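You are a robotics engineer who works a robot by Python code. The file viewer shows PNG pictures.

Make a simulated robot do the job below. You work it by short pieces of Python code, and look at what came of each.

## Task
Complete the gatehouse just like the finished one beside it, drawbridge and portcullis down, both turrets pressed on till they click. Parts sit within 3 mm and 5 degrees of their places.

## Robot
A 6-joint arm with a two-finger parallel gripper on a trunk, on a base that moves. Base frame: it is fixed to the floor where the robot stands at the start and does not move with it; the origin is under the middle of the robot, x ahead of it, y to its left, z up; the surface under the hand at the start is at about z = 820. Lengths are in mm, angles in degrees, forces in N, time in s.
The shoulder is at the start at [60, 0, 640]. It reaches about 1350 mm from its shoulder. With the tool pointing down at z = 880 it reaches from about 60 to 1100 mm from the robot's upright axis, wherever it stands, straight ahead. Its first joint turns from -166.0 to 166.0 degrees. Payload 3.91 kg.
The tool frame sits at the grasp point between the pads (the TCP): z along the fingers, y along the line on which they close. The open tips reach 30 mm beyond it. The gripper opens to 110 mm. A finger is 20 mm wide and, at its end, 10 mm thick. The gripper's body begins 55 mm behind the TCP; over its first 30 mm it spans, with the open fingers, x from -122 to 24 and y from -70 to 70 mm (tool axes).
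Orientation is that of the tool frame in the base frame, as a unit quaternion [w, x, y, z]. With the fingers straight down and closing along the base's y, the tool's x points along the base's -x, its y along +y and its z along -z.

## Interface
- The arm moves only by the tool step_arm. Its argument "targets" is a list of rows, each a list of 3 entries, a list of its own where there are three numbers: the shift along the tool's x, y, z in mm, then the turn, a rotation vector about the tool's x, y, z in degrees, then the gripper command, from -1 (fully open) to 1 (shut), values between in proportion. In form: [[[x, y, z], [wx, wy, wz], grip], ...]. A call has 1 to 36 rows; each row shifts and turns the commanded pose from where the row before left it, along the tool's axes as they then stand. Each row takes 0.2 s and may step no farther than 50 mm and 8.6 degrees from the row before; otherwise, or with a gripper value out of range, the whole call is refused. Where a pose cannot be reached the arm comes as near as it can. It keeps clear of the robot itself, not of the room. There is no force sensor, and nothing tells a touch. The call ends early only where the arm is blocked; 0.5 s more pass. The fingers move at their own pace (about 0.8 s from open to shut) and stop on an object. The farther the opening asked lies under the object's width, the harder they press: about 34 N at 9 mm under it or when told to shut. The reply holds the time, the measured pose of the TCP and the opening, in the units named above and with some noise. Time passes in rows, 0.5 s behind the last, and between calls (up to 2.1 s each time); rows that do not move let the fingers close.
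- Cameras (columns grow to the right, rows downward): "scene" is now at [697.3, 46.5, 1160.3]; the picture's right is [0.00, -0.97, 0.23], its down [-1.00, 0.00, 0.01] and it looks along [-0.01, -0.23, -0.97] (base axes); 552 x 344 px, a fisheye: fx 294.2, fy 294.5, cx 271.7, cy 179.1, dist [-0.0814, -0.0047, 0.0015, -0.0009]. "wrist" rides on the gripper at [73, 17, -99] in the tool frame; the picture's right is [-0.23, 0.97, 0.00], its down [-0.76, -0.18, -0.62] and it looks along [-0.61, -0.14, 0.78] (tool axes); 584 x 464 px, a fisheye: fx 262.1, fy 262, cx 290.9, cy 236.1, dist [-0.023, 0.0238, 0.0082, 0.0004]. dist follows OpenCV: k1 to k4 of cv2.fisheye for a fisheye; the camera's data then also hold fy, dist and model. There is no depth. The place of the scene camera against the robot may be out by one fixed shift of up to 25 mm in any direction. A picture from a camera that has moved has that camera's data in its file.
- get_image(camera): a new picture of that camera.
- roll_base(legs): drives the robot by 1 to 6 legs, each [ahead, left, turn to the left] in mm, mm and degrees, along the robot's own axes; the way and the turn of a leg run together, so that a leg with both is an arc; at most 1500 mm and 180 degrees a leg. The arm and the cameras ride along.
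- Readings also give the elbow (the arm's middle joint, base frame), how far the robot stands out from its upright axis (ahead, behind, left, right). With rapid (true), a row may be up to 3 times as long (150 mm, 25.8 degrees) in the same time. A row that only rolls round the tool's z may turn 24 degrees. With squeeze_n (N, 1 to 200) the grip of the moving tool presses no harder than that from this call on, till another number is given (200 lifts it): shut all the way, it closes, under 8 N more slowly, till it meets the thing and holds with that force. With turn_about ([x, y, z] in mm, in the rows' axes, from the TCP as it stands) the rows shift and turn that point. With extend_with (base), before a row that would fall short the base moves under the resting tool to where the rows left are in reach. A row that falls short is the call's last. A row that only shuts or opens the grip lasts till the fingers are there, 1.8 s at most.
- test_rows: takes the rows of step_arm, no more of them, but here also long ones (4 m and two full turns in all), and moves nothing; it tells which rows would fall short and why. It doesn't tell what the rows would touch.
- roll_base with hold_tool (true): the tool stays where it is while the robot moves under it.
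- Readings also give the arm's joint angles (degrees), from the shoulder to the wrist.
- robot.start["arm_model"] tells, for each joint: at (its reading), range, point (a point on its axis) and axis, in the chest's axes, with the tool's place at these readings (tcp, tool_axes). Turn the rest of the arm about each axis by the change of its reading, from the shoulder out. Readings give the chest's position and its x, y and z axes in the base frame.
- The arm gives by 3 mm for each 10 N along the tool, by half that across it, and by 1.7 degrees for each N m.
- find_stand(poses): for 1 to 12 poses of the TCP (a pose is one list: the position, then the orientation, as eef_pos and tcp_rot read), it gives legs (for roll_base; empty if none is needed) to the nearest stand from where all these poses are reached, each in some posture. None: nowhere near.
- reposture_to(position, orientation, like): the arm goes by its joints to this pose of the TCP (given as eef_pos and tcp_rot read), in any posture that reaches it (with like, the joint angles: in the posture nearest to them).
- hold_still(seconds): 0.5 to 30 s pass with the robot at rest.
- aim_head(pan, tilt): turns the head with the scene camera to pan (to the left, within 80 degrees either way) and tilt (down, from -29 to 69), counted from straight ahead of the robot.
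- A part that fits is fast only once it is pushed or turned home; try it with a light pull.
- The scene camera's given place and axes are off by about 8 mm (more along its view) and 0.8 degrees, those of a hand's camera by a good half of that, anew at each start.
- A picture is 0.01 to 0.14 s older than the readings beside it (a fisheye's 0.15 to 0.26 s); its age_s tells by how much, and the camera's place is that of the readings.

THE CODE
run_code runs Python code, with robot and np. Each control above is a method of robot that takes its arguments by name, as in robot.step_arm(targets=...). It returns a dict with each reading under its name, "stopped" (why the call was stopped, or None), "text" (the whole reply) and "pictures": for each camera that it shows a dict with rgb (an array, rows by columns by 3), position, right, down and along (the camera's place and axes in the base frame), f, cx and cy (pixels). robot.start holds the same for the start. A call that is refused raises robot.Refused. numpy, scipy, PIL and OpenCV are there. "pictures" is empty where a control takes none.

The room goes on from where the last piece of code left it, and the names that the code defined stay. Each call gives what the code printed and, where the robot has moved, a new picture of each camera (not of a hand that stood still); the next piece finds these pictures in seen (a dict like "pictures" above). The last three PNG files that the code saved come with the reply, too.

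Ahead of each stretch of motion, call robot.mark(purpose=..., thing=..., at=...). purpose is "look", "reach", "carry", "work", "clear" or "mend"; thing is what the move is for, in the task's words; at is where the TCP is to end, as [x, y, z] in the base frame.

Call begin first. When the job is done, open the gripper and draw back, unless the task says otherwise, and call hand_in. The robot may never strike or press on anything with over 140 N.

Request:
begin()

```text
The code runs in /workdir/runs/start0.
time: 0.0
eef_pos: [588.2, 76.0, 1152.7]
tcp_rot: [0.0, 0.001, 1.0, 0.0]
gripper_width: 110.0
joint angles: [-8.2, -4.8, 0.0, 86.5, 0.0, 98.3, 8.2]
elbow: [57.2, -2.1, 1234.5]
robot x, y, heading: [-0.6, 3.2, 0.0]
stands out: [715.0, 305.0, 305.0, 305.0]
chest position: [62.0, -0.7, 639.2]
chest axes: [[1.0, 0.0, -0.0026], [0.0, 1.0, -0.0002], [0.0026, 0.0002, 1.0]]
head pan, tilt: [-13.4, 0.8]
at 0 s; pictures: scene, wrist
```

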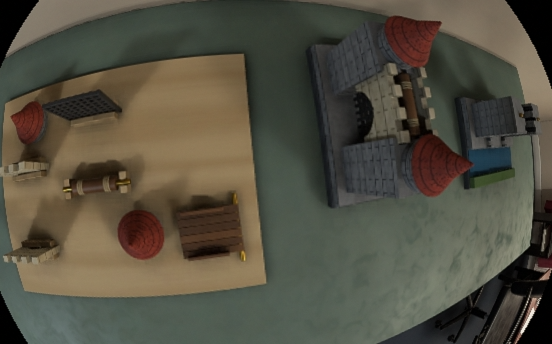

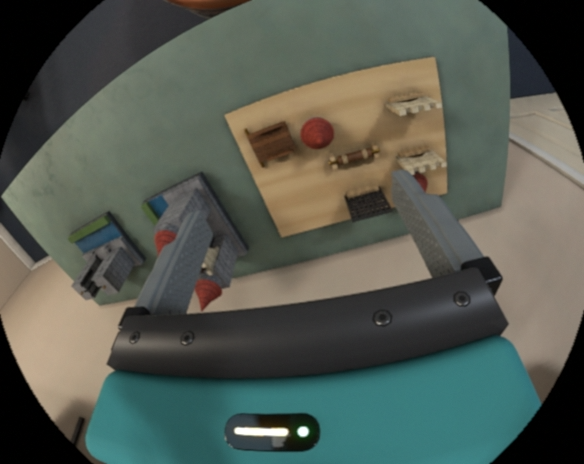

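```python
import cv2, json
from PIL import Image
s=robot.start
for k,v in s.items():
    if k=='pictures':
        for c,d in v.items():
            print(c,{kk:(vv if kk!='rgb' else vv.shape) for kk,vv in d.items()})
    else: print(k,v)
def up(img,name,k=3):
    Image.fromarray(cv2.resize(img,None,fx=k,fy=k,interpolation=cv2.INTER_CUBIC)).save(name)
up(s['pictures']['scene']['rgb'],'s.png')
up(s['pictures']['wrist']['rgb'],'w.png')
```

```text
stopped None
text time: 0.0
eef_pos: [588.2, 76.0, 1152.7]
tcp_rot: [0.0, 0.001, 1.0, 0.0]
gripper_width: 110.0
joint angles: [-8.2, -4.8, 0.0, 86.5, 0.0, 98.3, 8.2]
elbow: [57.2, -2.1, 1234.5]
robot x, y, heading: [-0.6, 3.2, 0.0]
stands out: [715.0, 305.0, 305.0, 305.0]
chest position: [62.0, -0.7, 639.2]
chest axes: [[1.0, 0.0, -0.0026], [0.0, 1.0, -0.0002], [0.0026, 0.0002, 1.0]]
head pan, tilt: [-13.4, 0.8]
time 0.0
eef_pos [588.2, 76.0, 1152.7]
tcp_rot [0.0, 0.001, 1.0, 0.0]
gripper_width 110.0
joint angles [-8.2, -4.8, 0.0, 86.5, 0.0, 98.3, 8.2]
elbow [57.2, -2.1, 1234.5]
robot x, y, heading [-0.6, 3.2, 0.0]
stands out [715.0, 305.0, 305.0, 305.0]
chest position [62.0, -0.7, 639.2]
chest axes [[1.0, 0.0, -0.0026], [0.0, 1.0, -0.0002], [0.0026, 0.0002, 1.0]]
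head pan, tilt [-13.4, 0.8]
scene {'position': array([ 697.3,   46.5, 1160.3]), 'right': array([ 3.000e-04, -9.726e-01,  2.323e-01]), 'down': array([-0.9999,  0.0031,  0.014 ]), 'along': array([-0.0144, -0.2323, -0.9725]), 'f': 294.2, 'cx': 271.7, 'cy': 179.1, 'fy': 294.5, 'dist': array([-0.0814, -0.0047,  0.0015, -0.0009]), 'model': 'fisheye', 'age_s': 0.186, 'rgb': (344, 552, 3)}
wrist {'position': array([ 516.1,   93.2, 1251.8]), 'right': array([0.2272, 0.9739, 0.0011]), 'down': array([ 0.7615, -0.1783,  0.6232]), 'along': array([ 0.607 , -0.1408, -0.7821]), 'f': 262.1, 'cx': 290.9, 'cy': 236.1, 'fy': 262.0, 'dist': array([-0.023 ,  0.0238,  0.0082,  0.0004]), 'model': 'fisheye', 'age_s': 0.182, 'rgb': (464, 584, 3)}
arm_model {'at': [-8.17, -4.81, 0.0, 86.45, -0.02, 98.25, 8.16], 'range': [[-164.0, 164.0], [-84.0, 118.0], [0.0, 0.0], [2.0, 147.0], [-164.0, 164.0], [-115.0, 115.0], [-172.0, 172.0]], 'point': [[-1.3, -0.1, -149.3], [-1.6, -0.1, 0.7], [-16.8, -2.3, 177.9], [-6.7, -0.8, 595.3], [157.9, 22.8, 666.9], [522.2, 75.1, 721.9], [522.5, 75.1, 651.9]], 'axis': [[0.0026, 0.0002, -1.0], [-0.1421, 0.9899, -0.0001], [0.0, 0.0, 0.0], [-0.1421, 0.9899, -0.0001], [0.979, 0.1405, 0.1478], [-0.142, 0.9899, -0.0005], [0.0043, 0.0001, -1.0]], 'slides': [False, False, False, False, False, False, False], 'tcp': [523.1, 75.1, 516.9], 'tool_axes': [[-1.0, -0.0001, -0.0043], [-0.0001, 1.0, 0.0001], [0.0043, 0.0001, -1.0]]}
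at 0 s; pictures: s.png, w.png
```

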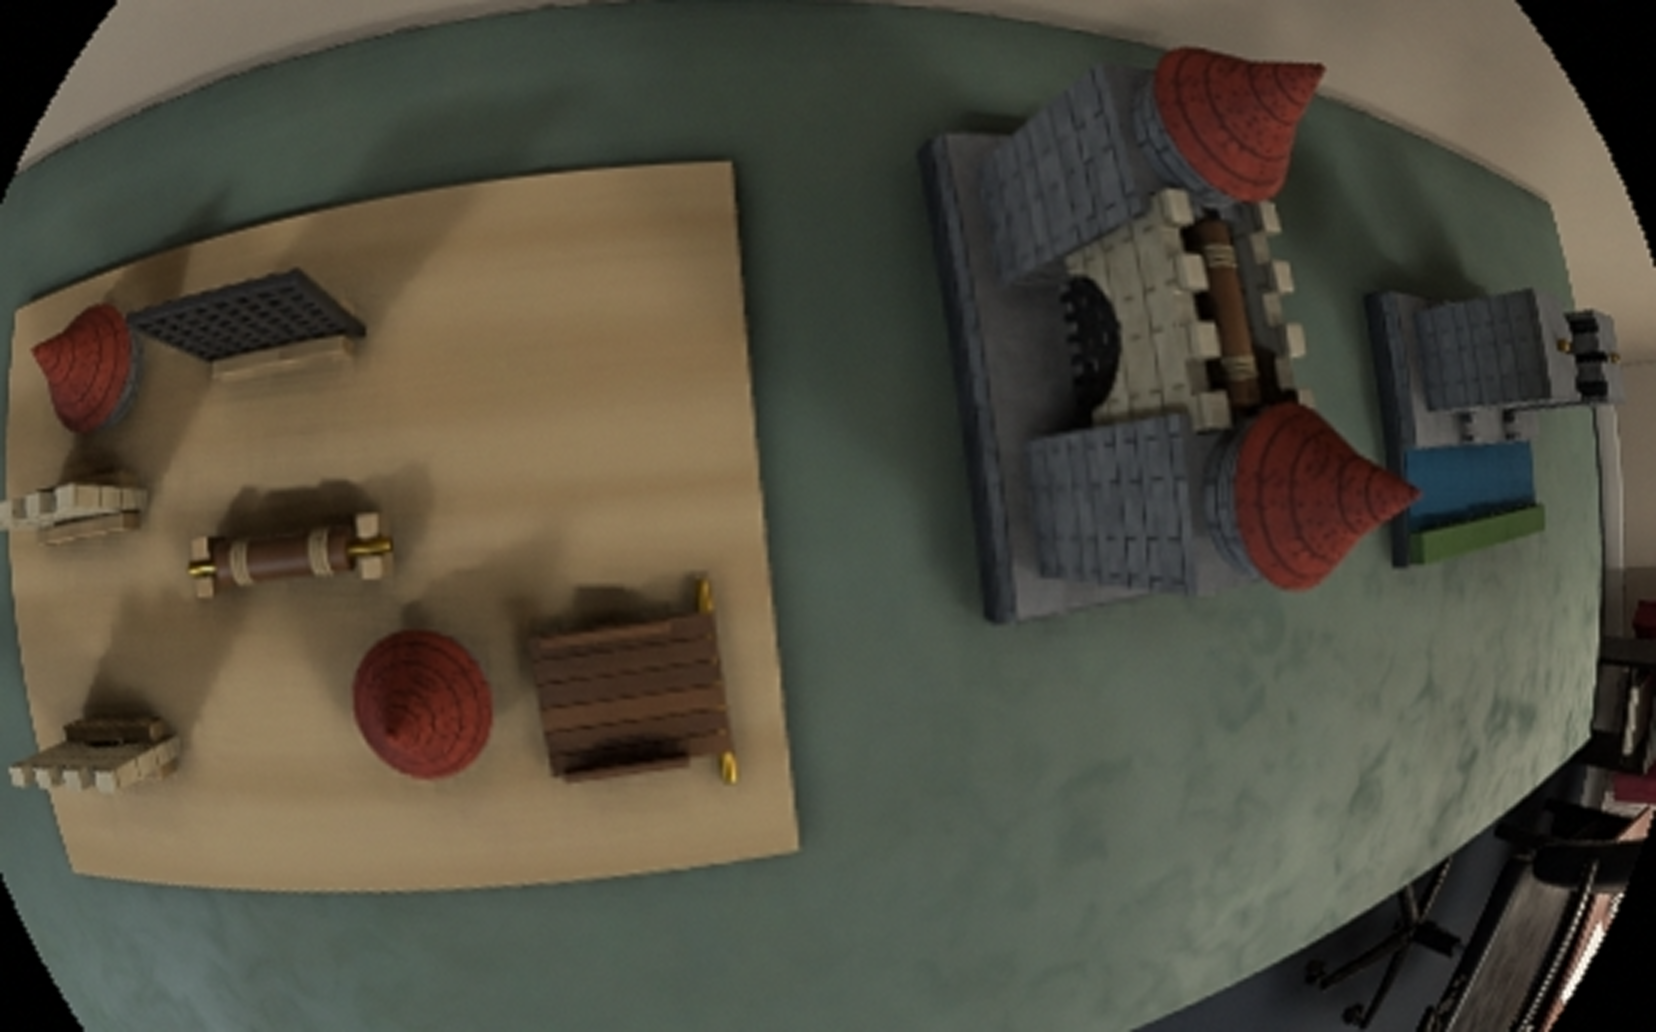

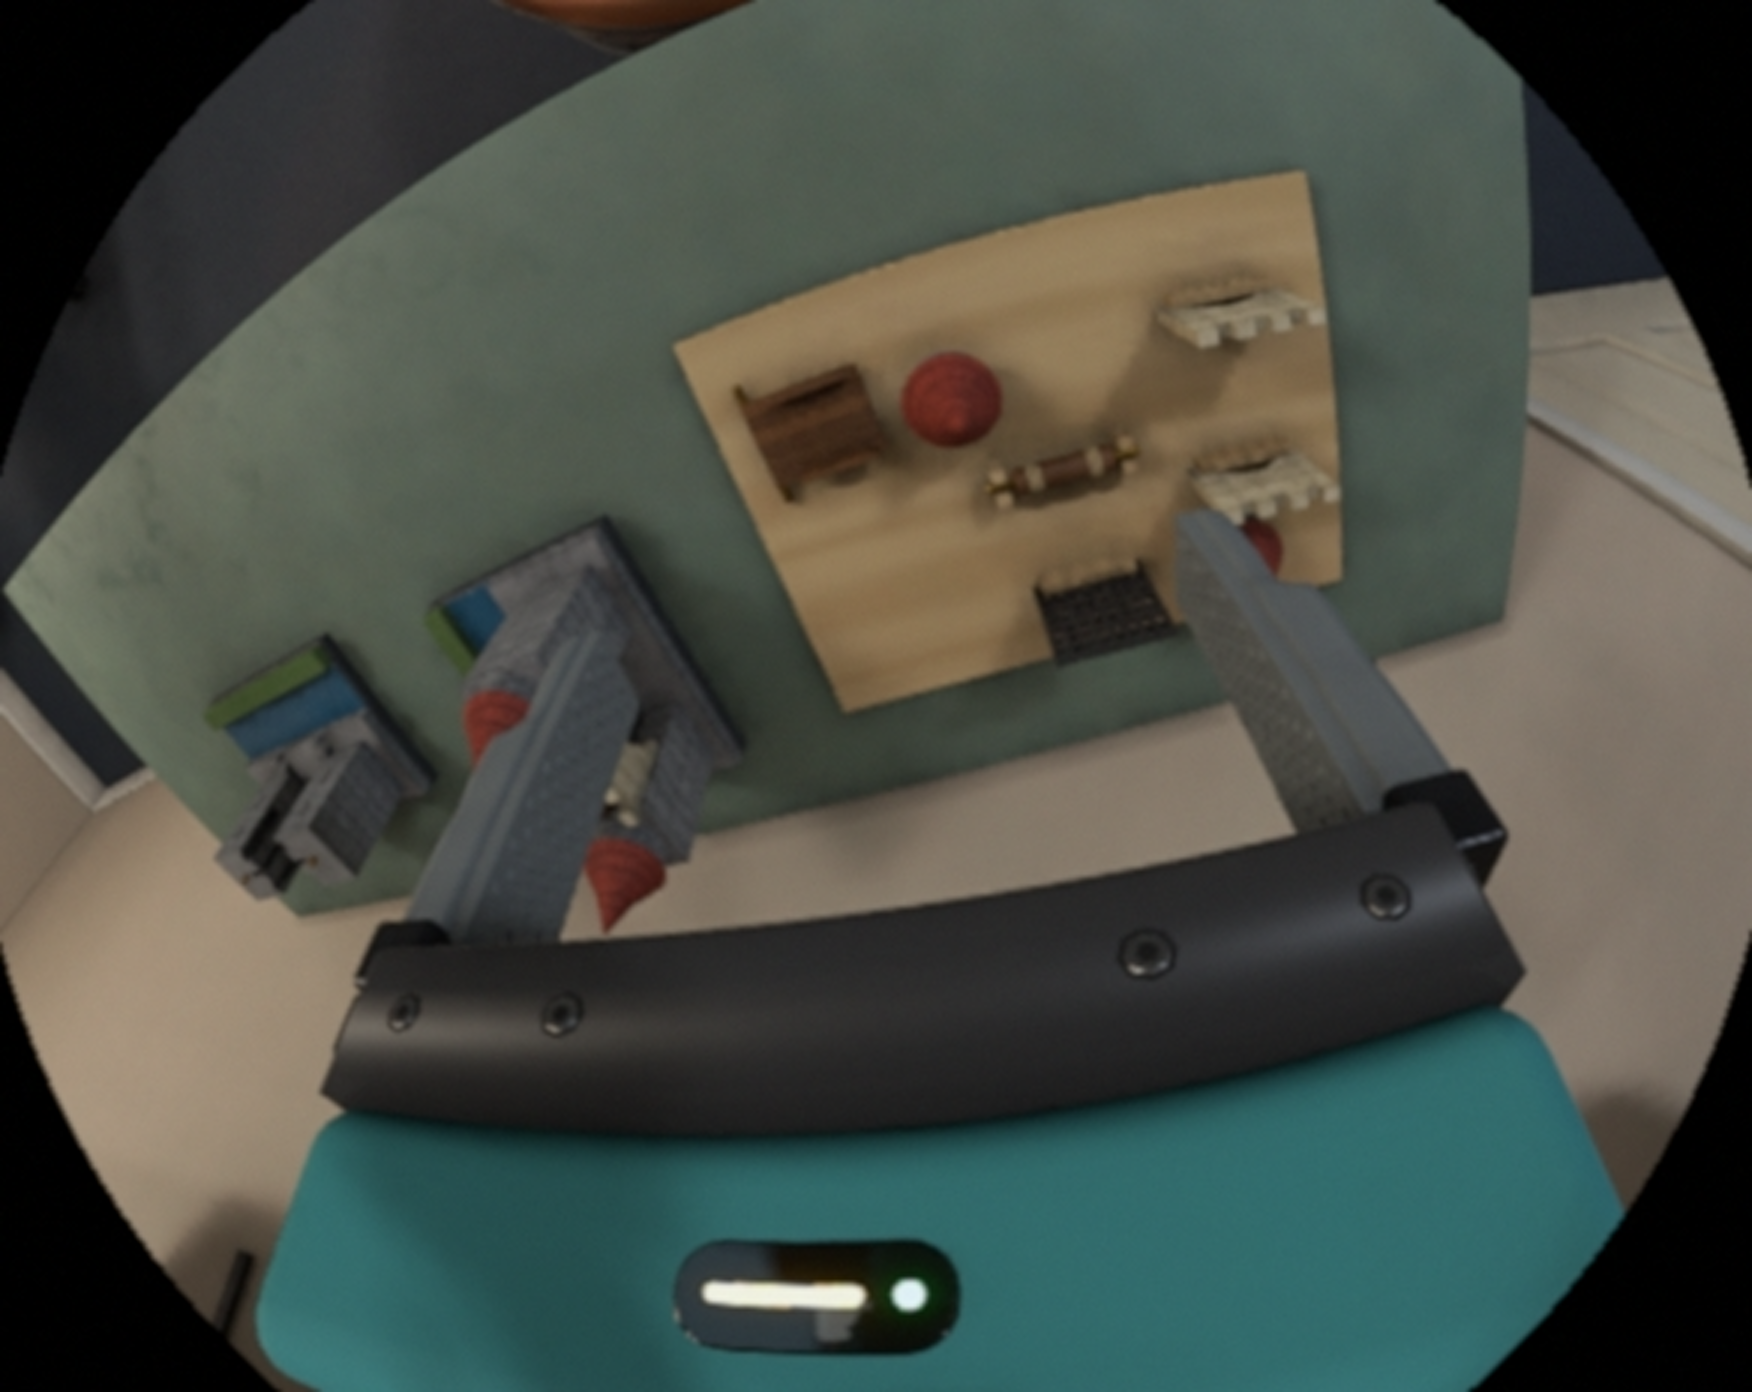

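```python
lib = r'''
import numpy as np, cv2
from PIL import Image
from scipy.spatial.transform import Rotation as Rot
from scipy.optimize import least_squares
def camR(c):
    R=np.array([c['right'],c['down'],c['along']],float).T
    U,_,Vt=np.linalg.svd(R); return U@Vt
def proj_c(c,Pc):
    Pc=np.asarray(Pc,float)
    r=np.hypot(Pc[...,0],Pc[...,1]); th=np.arctan2(r,Pc[...,2]); k=c['dist']
    td=th*(1+k[0]*th**2+k[1]*th**4+k[2]*th**6+k[3]*th**8)
    s=td/np.maximum(r,1e-9)
    return np.stack([c['f']*Pc[...,0]*s+c['cx'],c['fy']*Pc[...,1]*s+c['cy']],-1)
def proj(c,P):
    return proj_c(c,(np.asarray(P,float)-np.asarray(c['position']))@camR(c))
def ray_c(c,uv):
    uv=np.asarray(uv,float)
    x=(uv[...,0]-c['cx'])/c['f']; y=(uv[...,1]-c['cy'])/c['fy']; td=np.hypot(x,y); th=td.copy(); k=c['dist']
    for _ in range(20):
        f=th*(1+k[0]*th**2+k[1]*th**4+k[2]*th**6+k[3]*th**8)-td
        th=th-f/(1+3*k[0]*th**2+5*k[1]*th**4+7*k[2]*th**6+9*k[3]*th**8)
    s=np.sin(th)/np.maximum(td,1e-9)
    return np.stack([x*s,y*s,np.cos(th)],-1)
def ray(c,uv): return ray_c(c,uv)@camR(c).T
def onz(c,uv,z):
    d=ray(c,uv); p=np.asarray(c['position']); t=(z-p[2])/d[...,2]
    return p+d*t[...,None]
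def tri(obs):
    A=np.zeros((3,3)); b=np.zeros(3)
    for c,uv in obs:
        d=ray(c,uv); M=np.eye(3)-np.outer(d,d); A+=M; b+=M@np.asarray(c['position'])
    P=np.linalg.solve(A,b)
    return P,[np.round(proj(c,P)-np.asarray(uv),1) for c,uv in obs]
def save(img,name): Image.fromarray(np.clip(img,0,255).astype(np.uint8)).save(name)
def gam(img,g=0.7,hi=None):
    img=np.clip(np.asarray(img,np.float32),0,255)
    if hi is None: hi=np.percentile(img,99.7)
    return np.clip(255*(img/hi)**g,0,255)
def crop(c,x0,y0,x1,y1,k=6,g=0.7,grid=10,hi=None):
    im=np.asarray(c['rgb'],np.float32)[y0:y1,x0:x1]
    im=cv2.resize(im,None,fx=k,fy=k,interpolation=cv2.INTER_CUBIC)
    im=np.ascontiguousarray(gam(im,g,hi).astype(np.uint8))
    if grid:
        for x in range((x0+grid-1)//grid*grid,x1,grid):
            X=int((x-x0+.5)*k); cv2.line(im,(X,0),(X,8),(255,255,0),1); cv2.putText(im,str(x),(X-12,20),0,0.38,(255,255,0),1)
        for y in range((y0+grid-1)//grid*grid,y1,grid):
            Y=int((y-y0+.5)*k); cv2.line(im,(0,Y),(8,Y),(255,255,0),1); cv2.putText(im,str(y),(10,Y+4),0,0.38,(255,255,0),1)
    return im
def persp(c,target,up=(0,0,1),fov=40,n=900,g=0.7):
    p=np.asarray(c['position']); z=np.asarray(target,float)-p; z/=np.linalg.norm(z)
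    x=np.cross(z,up); x/=np.linalg.norm(x); y=np.cross(z,x)
    f=n/2/np.tan(np.radians(fov/2)); u,v=np.meshgrid(np.arange(n)-n/2,np.arange(n)-n/2)
    D=u[...,None]*x+v[...,None]*y+f*z
    m=proj(c,p+D).astype(np.float32)
    return gam(cv2.remap(np.asarray(c['rgb'],np.float32),m[...,0],m[...,1],cv2.INTER_CUBIC),g)
def ortho(c,z,x0,x1,y0,y1,k=2,g=0.7,grid=50):
    xs=x1-np.arange(int((x1-x0)*k))/k; ys=y1-np.arange(int((y1-y0)*k))/k
    Y,X=np.meshgrid(ys,xs); P=np.stack([X,Y,np.full_like(X,z)],-1)
    m=proj(c,P).astype(np.float32)
    im=np.ascontiguousarray(gam(cv2.remap(np.asarray(c['rgb'],np.float32),m[...,0],m[...,1],cv2.INTER_CUBIC),g).astype(np.uint8))
    if grid:
        for x in np.arange(np.ceil(x0/grid)*grid,x1,grid):
            r=int((x1-x)*k); cv2.putText(im,'%d'%x,(2,r+4),0,0.4,(255,255,0),1)
            for y in np.arange(np.ceil(y0/grid)*grid,y1,grid):
                cv2.drawMarker(im,(int((y1-y)*k),r),(255,255,0),cv2.MARKER_CROSS,5,1)
        for y in np.arange(np.ceil(y0/grid)*grid,y1,grid):
            cv2.putText(im,'%d'%y,(int((y1-y)*k)-12,12),0,0.4,(255,255,0),1)
    return im
def q2R(q): return Rot.from_quat([q[1],q[2],q[3],q[0]]).as_matrix()
def R2q(R):
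    q=Rot.from_matrix(R).as_quat(); return [q[3],q[0],q[1],q[2]]
'''
open('lib.py','w').write(lib); exec(lib)
import time
def grab(cam,n=8):
    ims=[];pos=[];Rs=[];ep=[];eq=[];gw=[]
    for i in range(n):
        r=robot.get_image(camera=cam); c=r['pictures'][cam]
        ims.append(c['rgb'].astype(np.float32)); pos.append(c['position']); Rs.append(camR(c))
        if 'eef_pos' in r: ep.append(r['eef_pos']); eq.append(q2R(r['tcp_rot'])); gw.append(r['gripper_width'])
    c=dict(c); c['rgb']=np.mean(ims,0); c['position']=np.mean(pos,0); R=Rot.from_matrix(Rs).mean().as_matrix()
    c['right'],c['down'],c['along']=R.T
    c['sd']=(np.std(pos,0),np.std(ims,0).mean())
    if ep: c['tcp']=np.mean(ep,0); c['Rt']=Rot.from_matrix(eq).mean().as_matrix(); c['gw']=np.mean(gw)
    c['reply']={k:v for k,v in r.items() if k!='pictures'}
    return c
V={}
V['s0']=grab('scene'); V['w0']=grab('wrist')
print(V['s0']['sd'],V['w0']['sd']); print(V['w0']['reply'])
save(ortho(V['s0'],820,450,1000,-750,600,1.3),'a.png')
save(ortho(V['w0'],820,450,1000,-750,600,1.3),'b.png')
```

```text
(array([1.13686838e-13, 0.00000000e+00, 0.00000000e+00]), np.float32(0.6828538)) (array([0.00000000e+00, 1.42108547e-14, 0.00000000e+00]), np.float32(1.4149562))
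{'stopped': None, 'text': 'taken', 'taken': ''}
at 0 s; pictures: a.png, b.png
```

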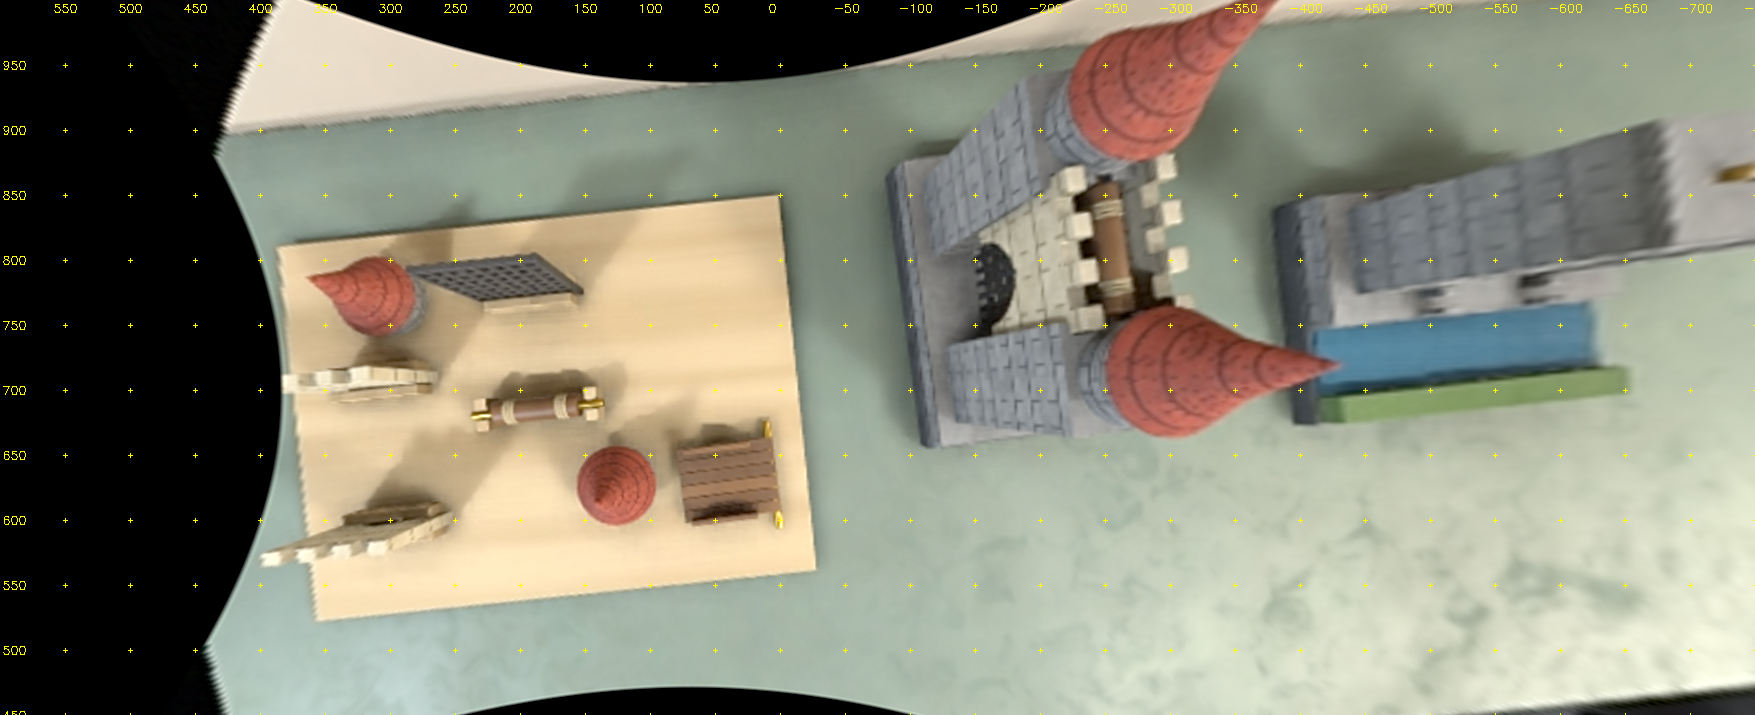

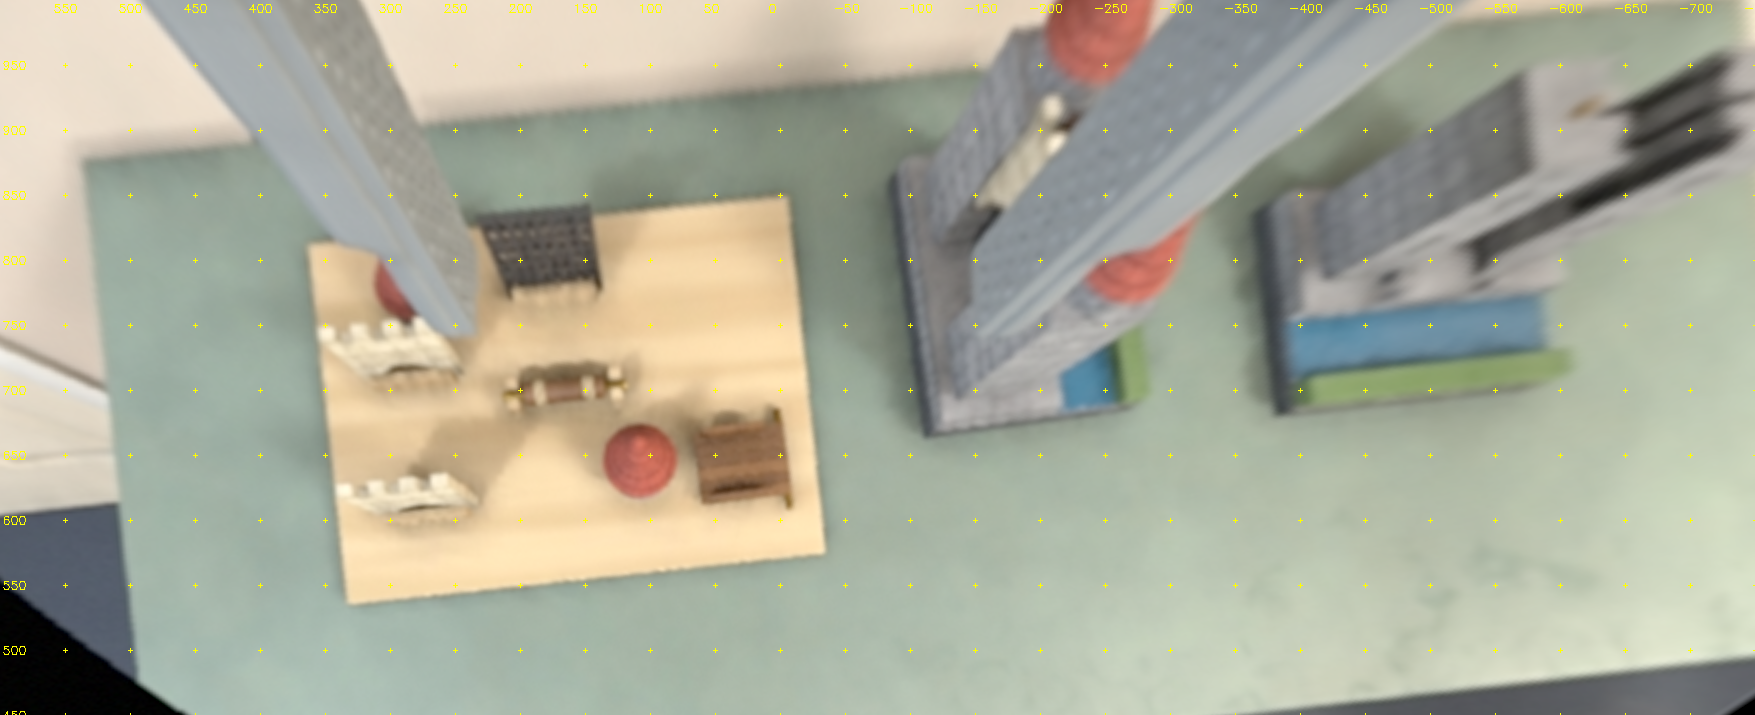

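```python
save(np.hstack([persp(V['s0'],[770,-170,900],fov=55),persp(V['s0'],[770,-480,880],fov=30)]),'a.png')
save(np.hstack([persp(V['w0'],[770,-170,900],fov=40),persp(V['w0'],[770,-480,880],fov=26)]),'b.png')
save(np.hstack([persp(V['s0'],[690,220,850],fov=55,up=(1,0,0)),persp(V['w0'],[690,170,850],fov=48,up=(1,0,0))]),'c.png')
```

```text
at 0 s; pictures: a.png, b.png, c.png
```

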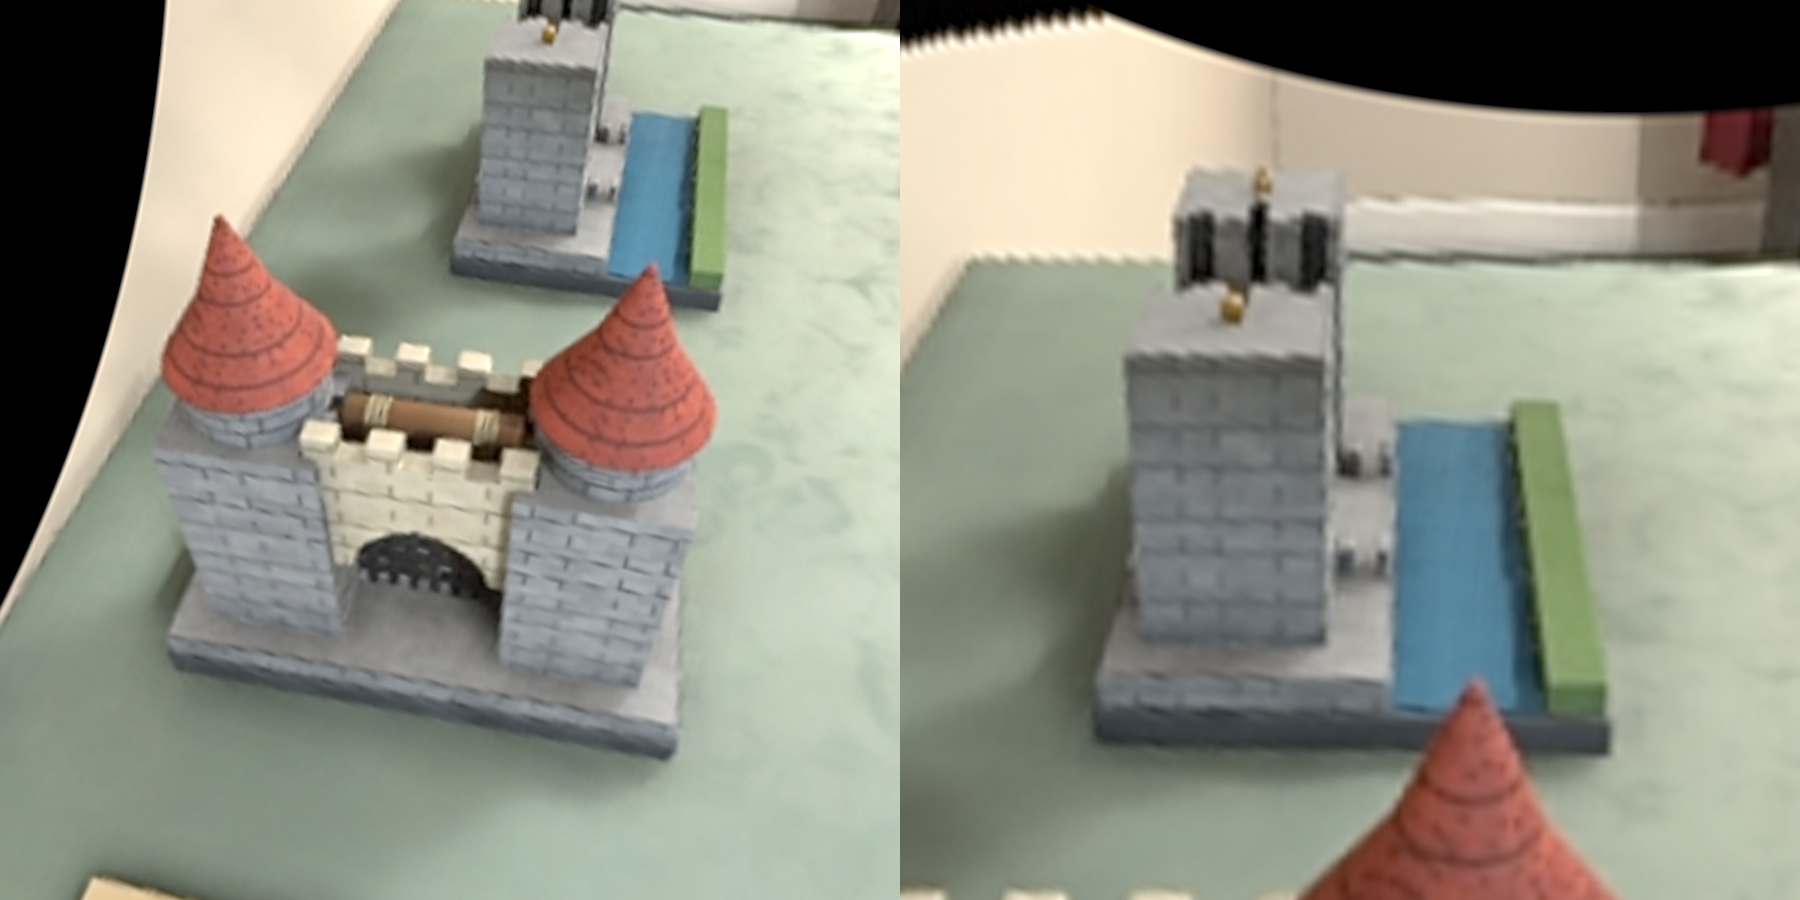

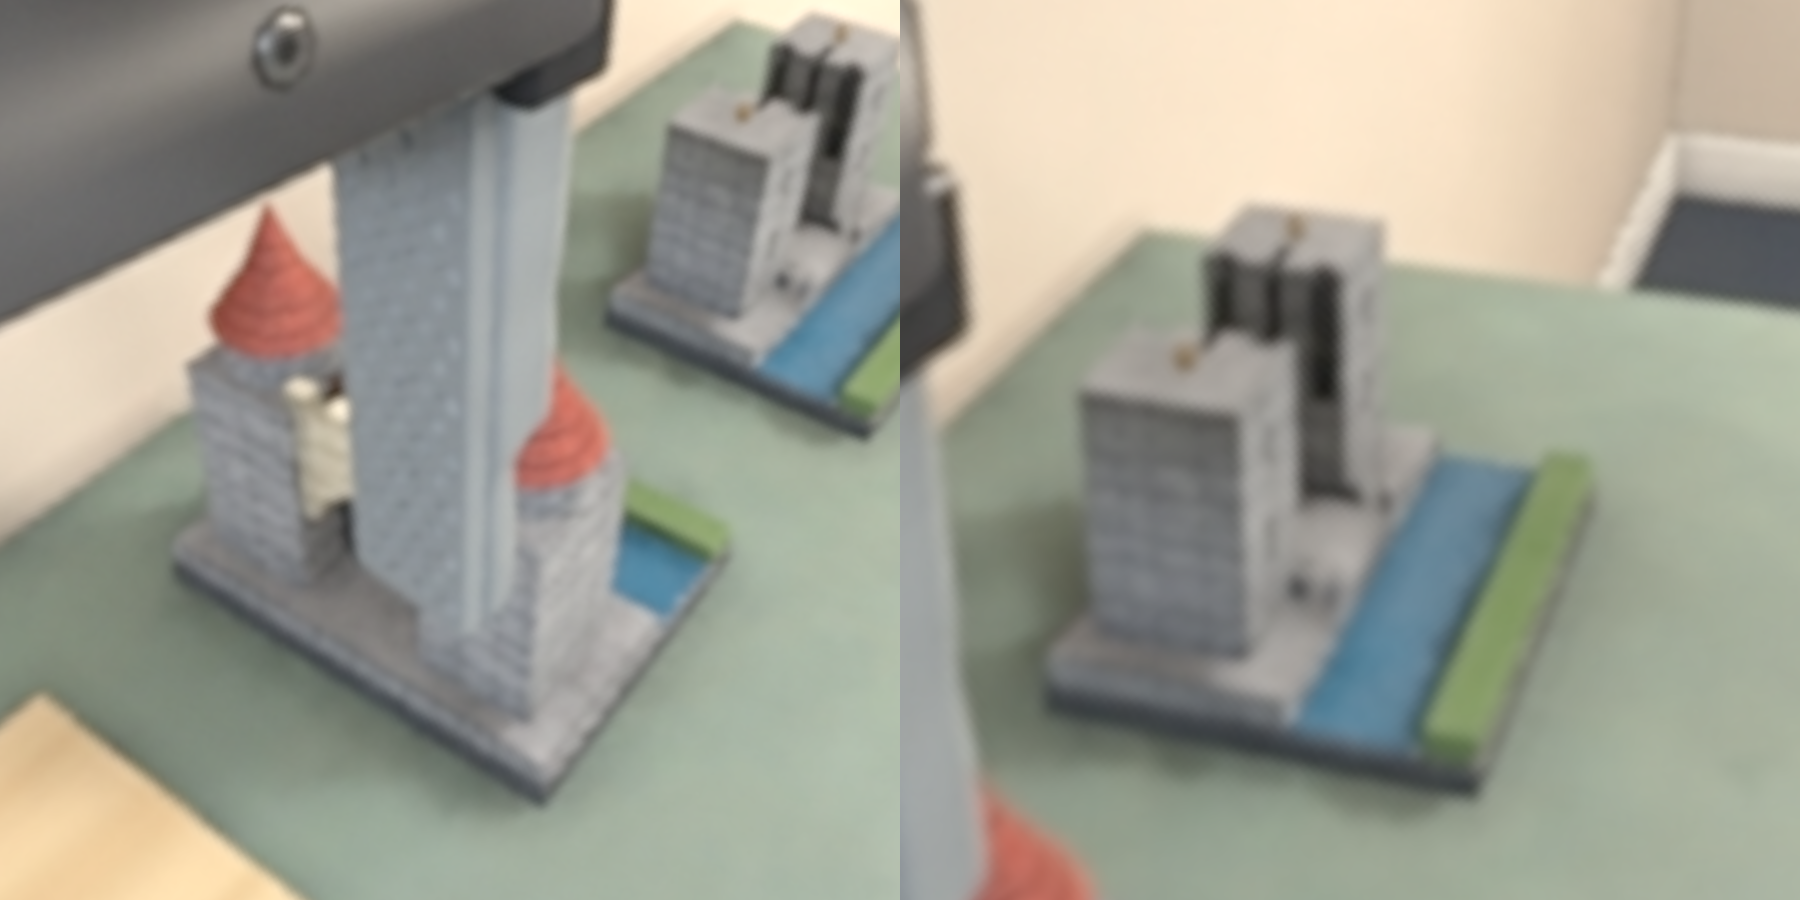

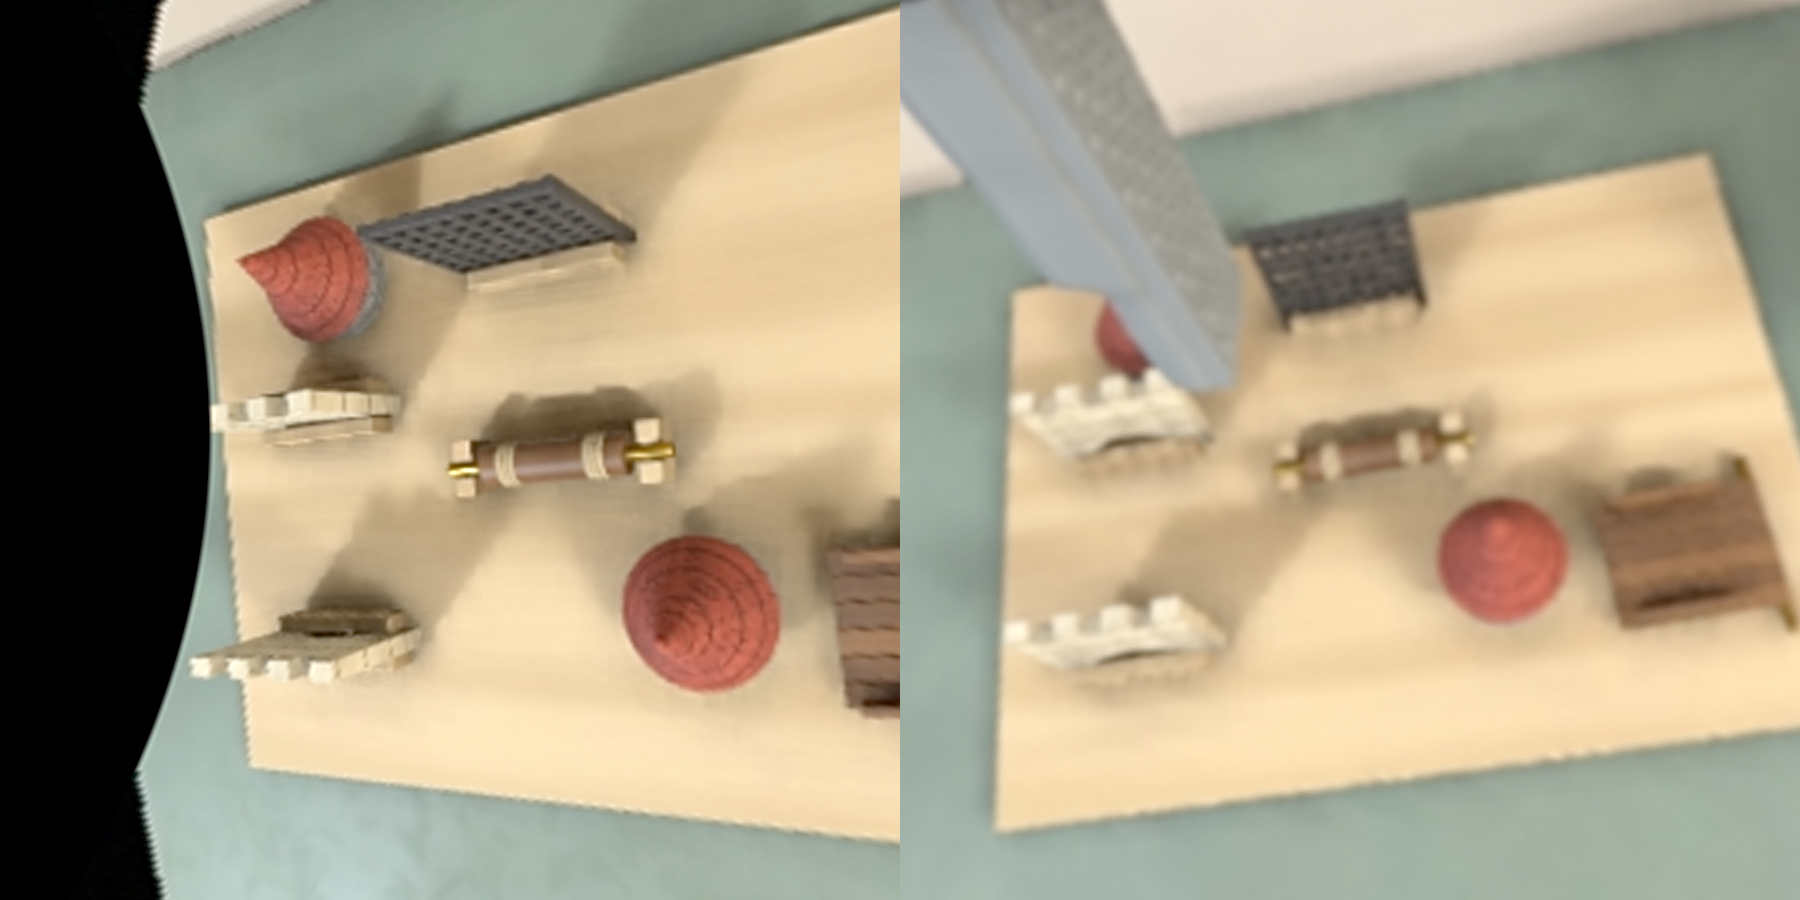

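```python
V['s0']=grab('scene',24); V['w0']=grab('wrist',24)
save(np.hstack([crop(V['s0'],160,180,260,280,9),crop(V['s0'],50,140,150,240,9)]),'a.png')
save(np.hstack([crop(V['s0'],0,70,130,200,7),crop(V['s0'],0,150,130,280,7)]),'b.png')
save(np.hstack([crop(V['w0'],235,100,335,200,9),crop(V['w0'],330,75,460,225,6)]),'c.png')
```

```text
at 0 s; pictures: a.png, b.png, c.png
```

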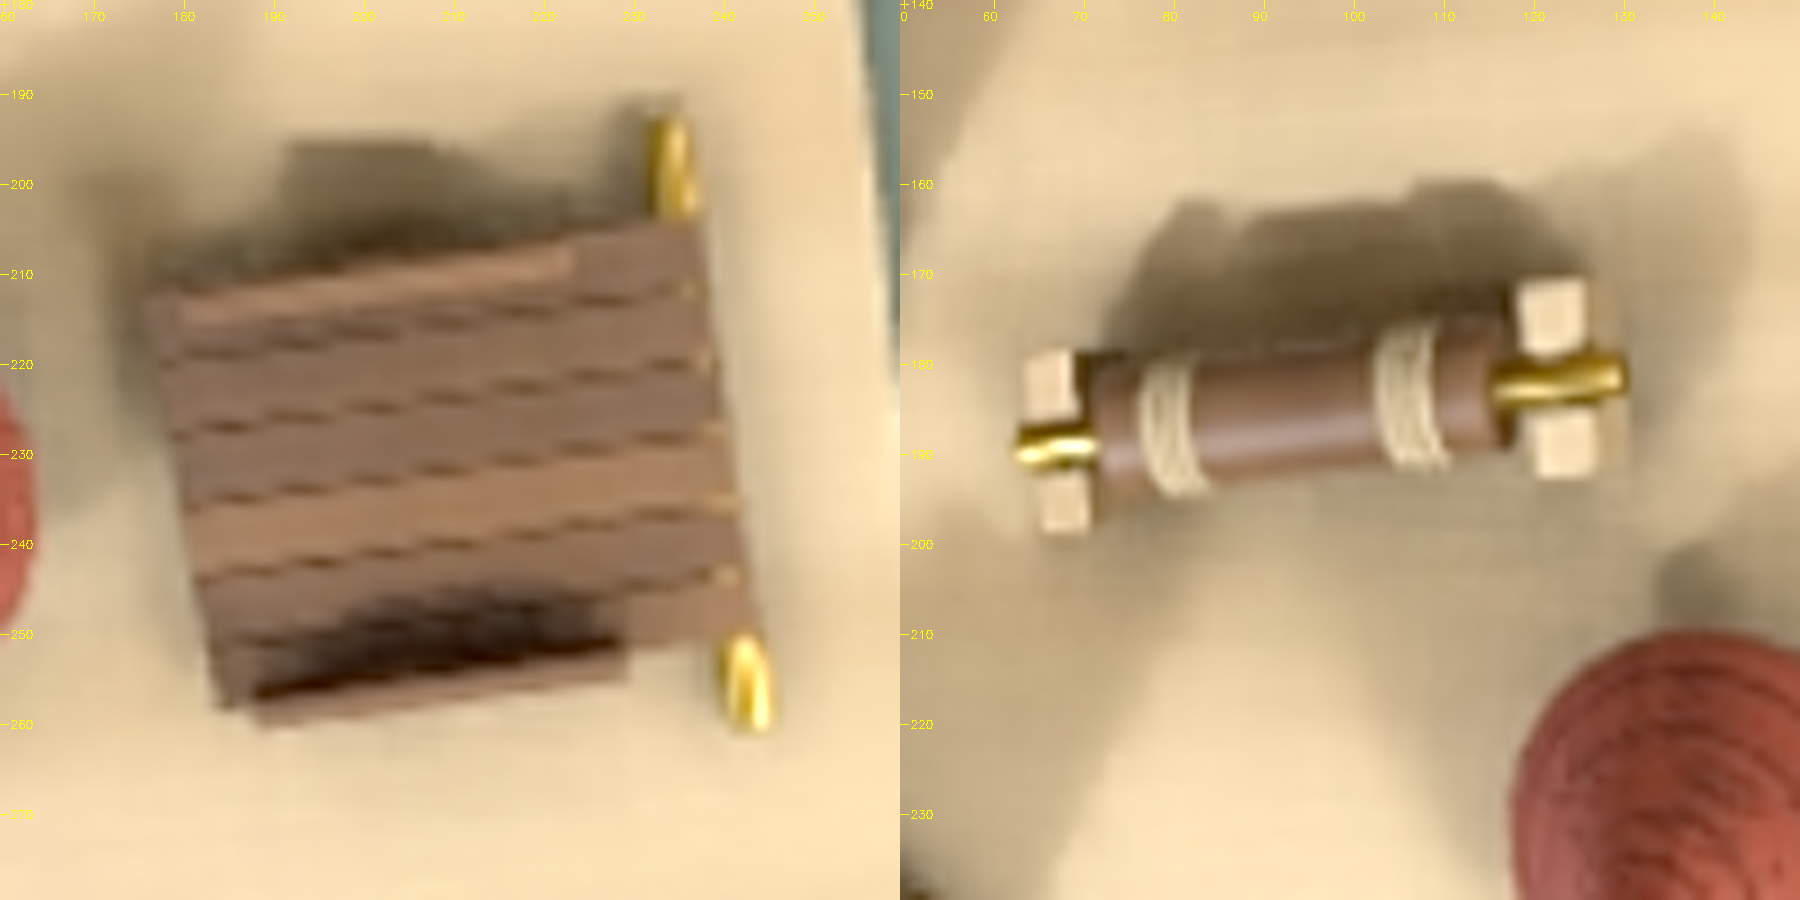

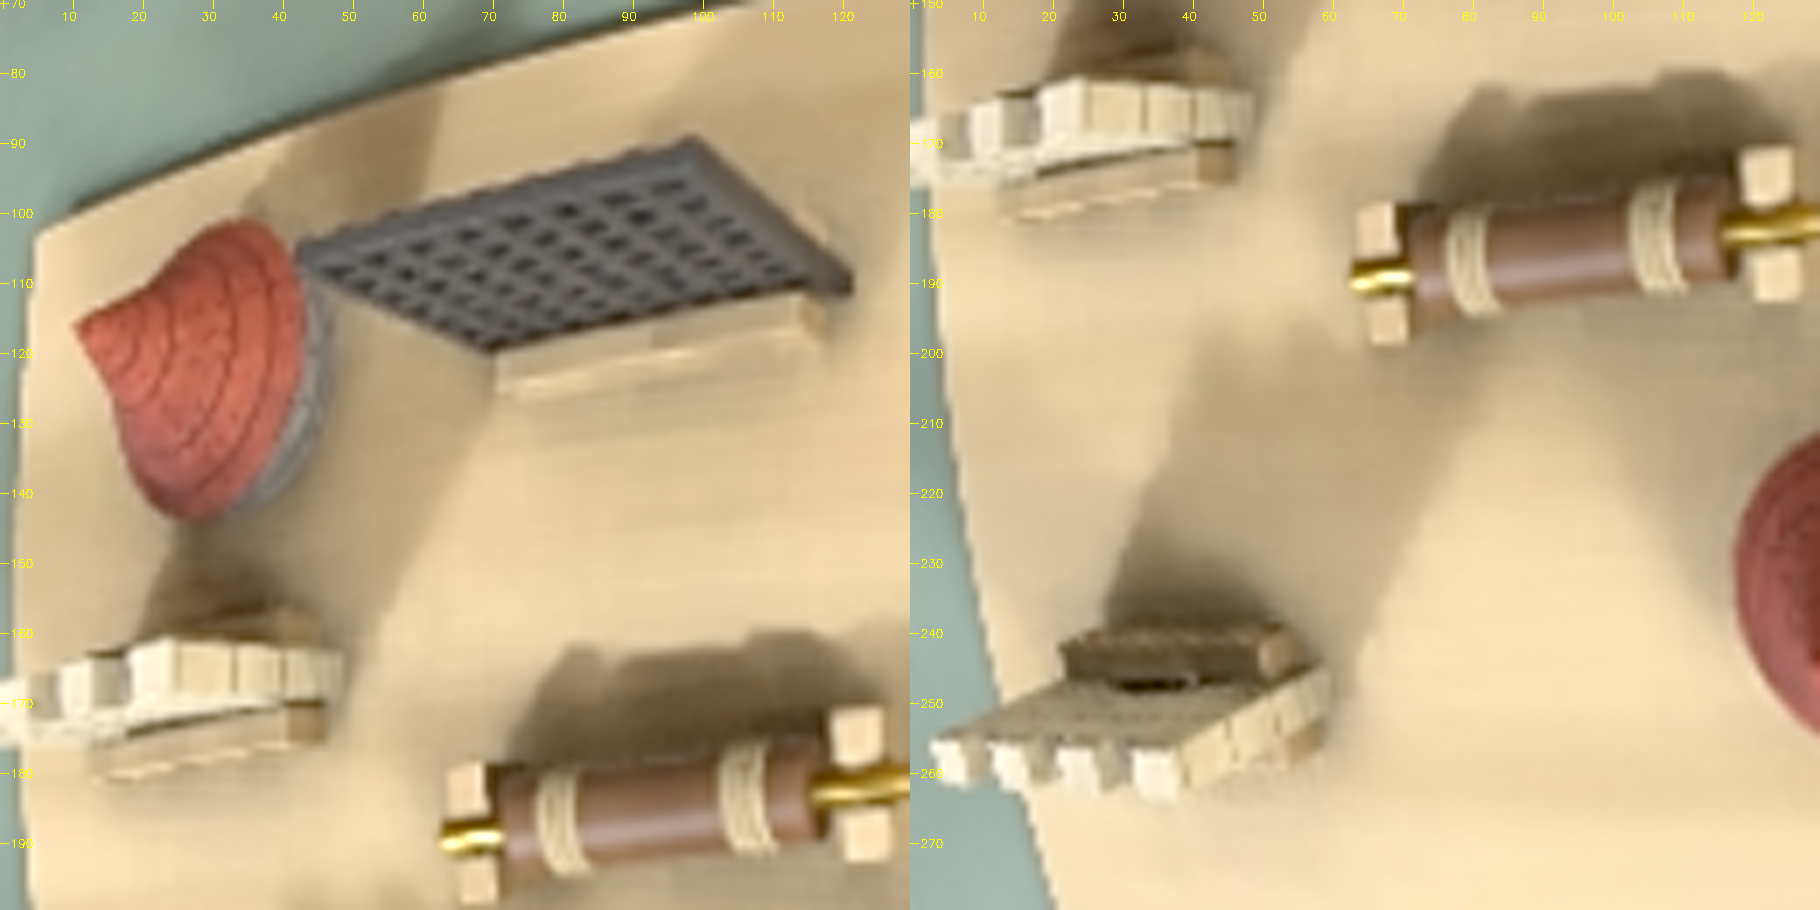

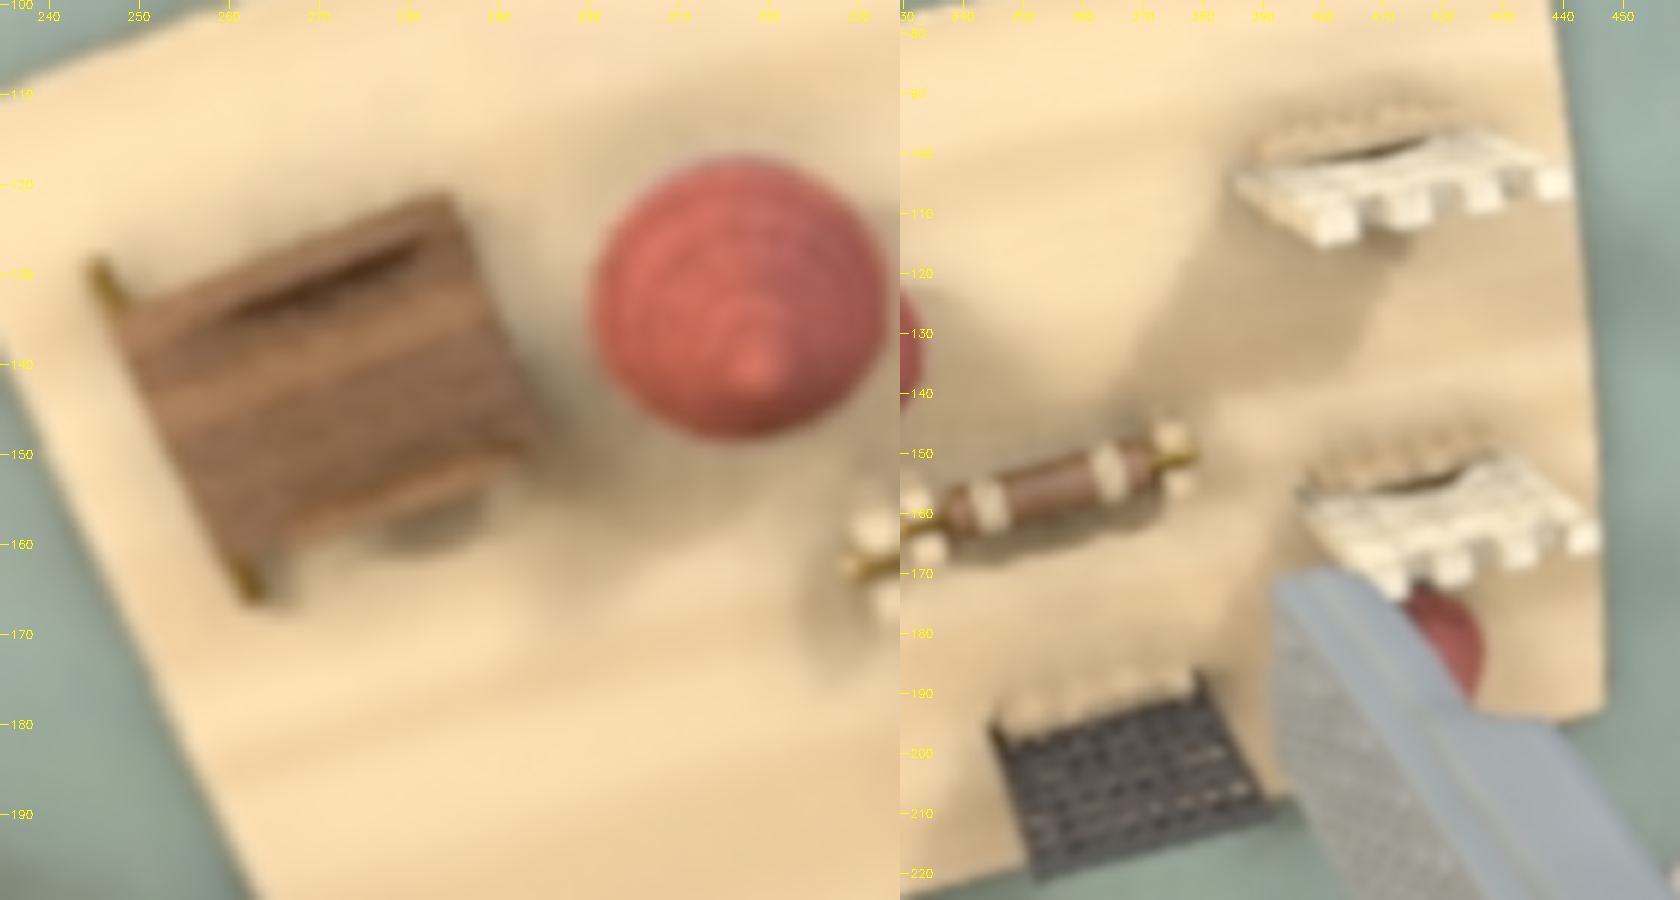

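```python
robot.mark(purpose="look",thing="parts on the board",at=[588,76,1153])
r=robot.aim_head(pan=20,tilt=0.8)
print(r['text'])
V['s1']=grab('scene',24); V['w1']=grab('wrist',24)
print({k:V['s1'][k] for k in('position','right','down','along')})
print({k:V['w1'][k] for k in('position','right','down','along')})
save(crop(V['s1'],130,60,440,320,5,grid=20),'a.png')
```

```text
time: 1.4
eef_pos: [588.4, 76.2, 1152.6]
tcp_rot: [-0.001, 0.001, 1.0, 0.0]
gripper_width: 110.0
joint angles: [-8.2, -4.8, 0.0, 86.4, 0.0, 98.3, 8.2]
elbow: [57.5, -1.6, 1235.6]
robot x, y, heading: [-0.6, 3.2, 0.0]
stands out: [715.0, 305.0, 305.0, 305.0]
chest position: [62.0, -0.6, 639.2]
chest axes: [[1.0, 0.0, -0.0026], [0.0, 1.0, -0.0002], [0.0026, 0.0002, 1.0]]
head pan, tilt: [19.9, 0.8]
{'position': array([ 697.5,  118.8, 1164.1]), 'right': array([-4.77700230e-04, -9.40294247e-01, -3.40362309e-01]), 'down': array([-0.99988236, -0.00476891,  0.01457805]), 'along': array([-0.01533082,  0.34032923, -0.94018135])}
{'position': array([ 516.4,   93.5, 1251.7]), 'right': array([2.27172967e-01, 9.73854263e-01, 5.62955372e-04]), 'down': array([ 0.76208198, -0.17813226,  0.62249494]), 'along': array([ 0.60631963, -0.140985  , -0.78262362])}
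at 1 s; pictures: scene, wrist, a.png
```

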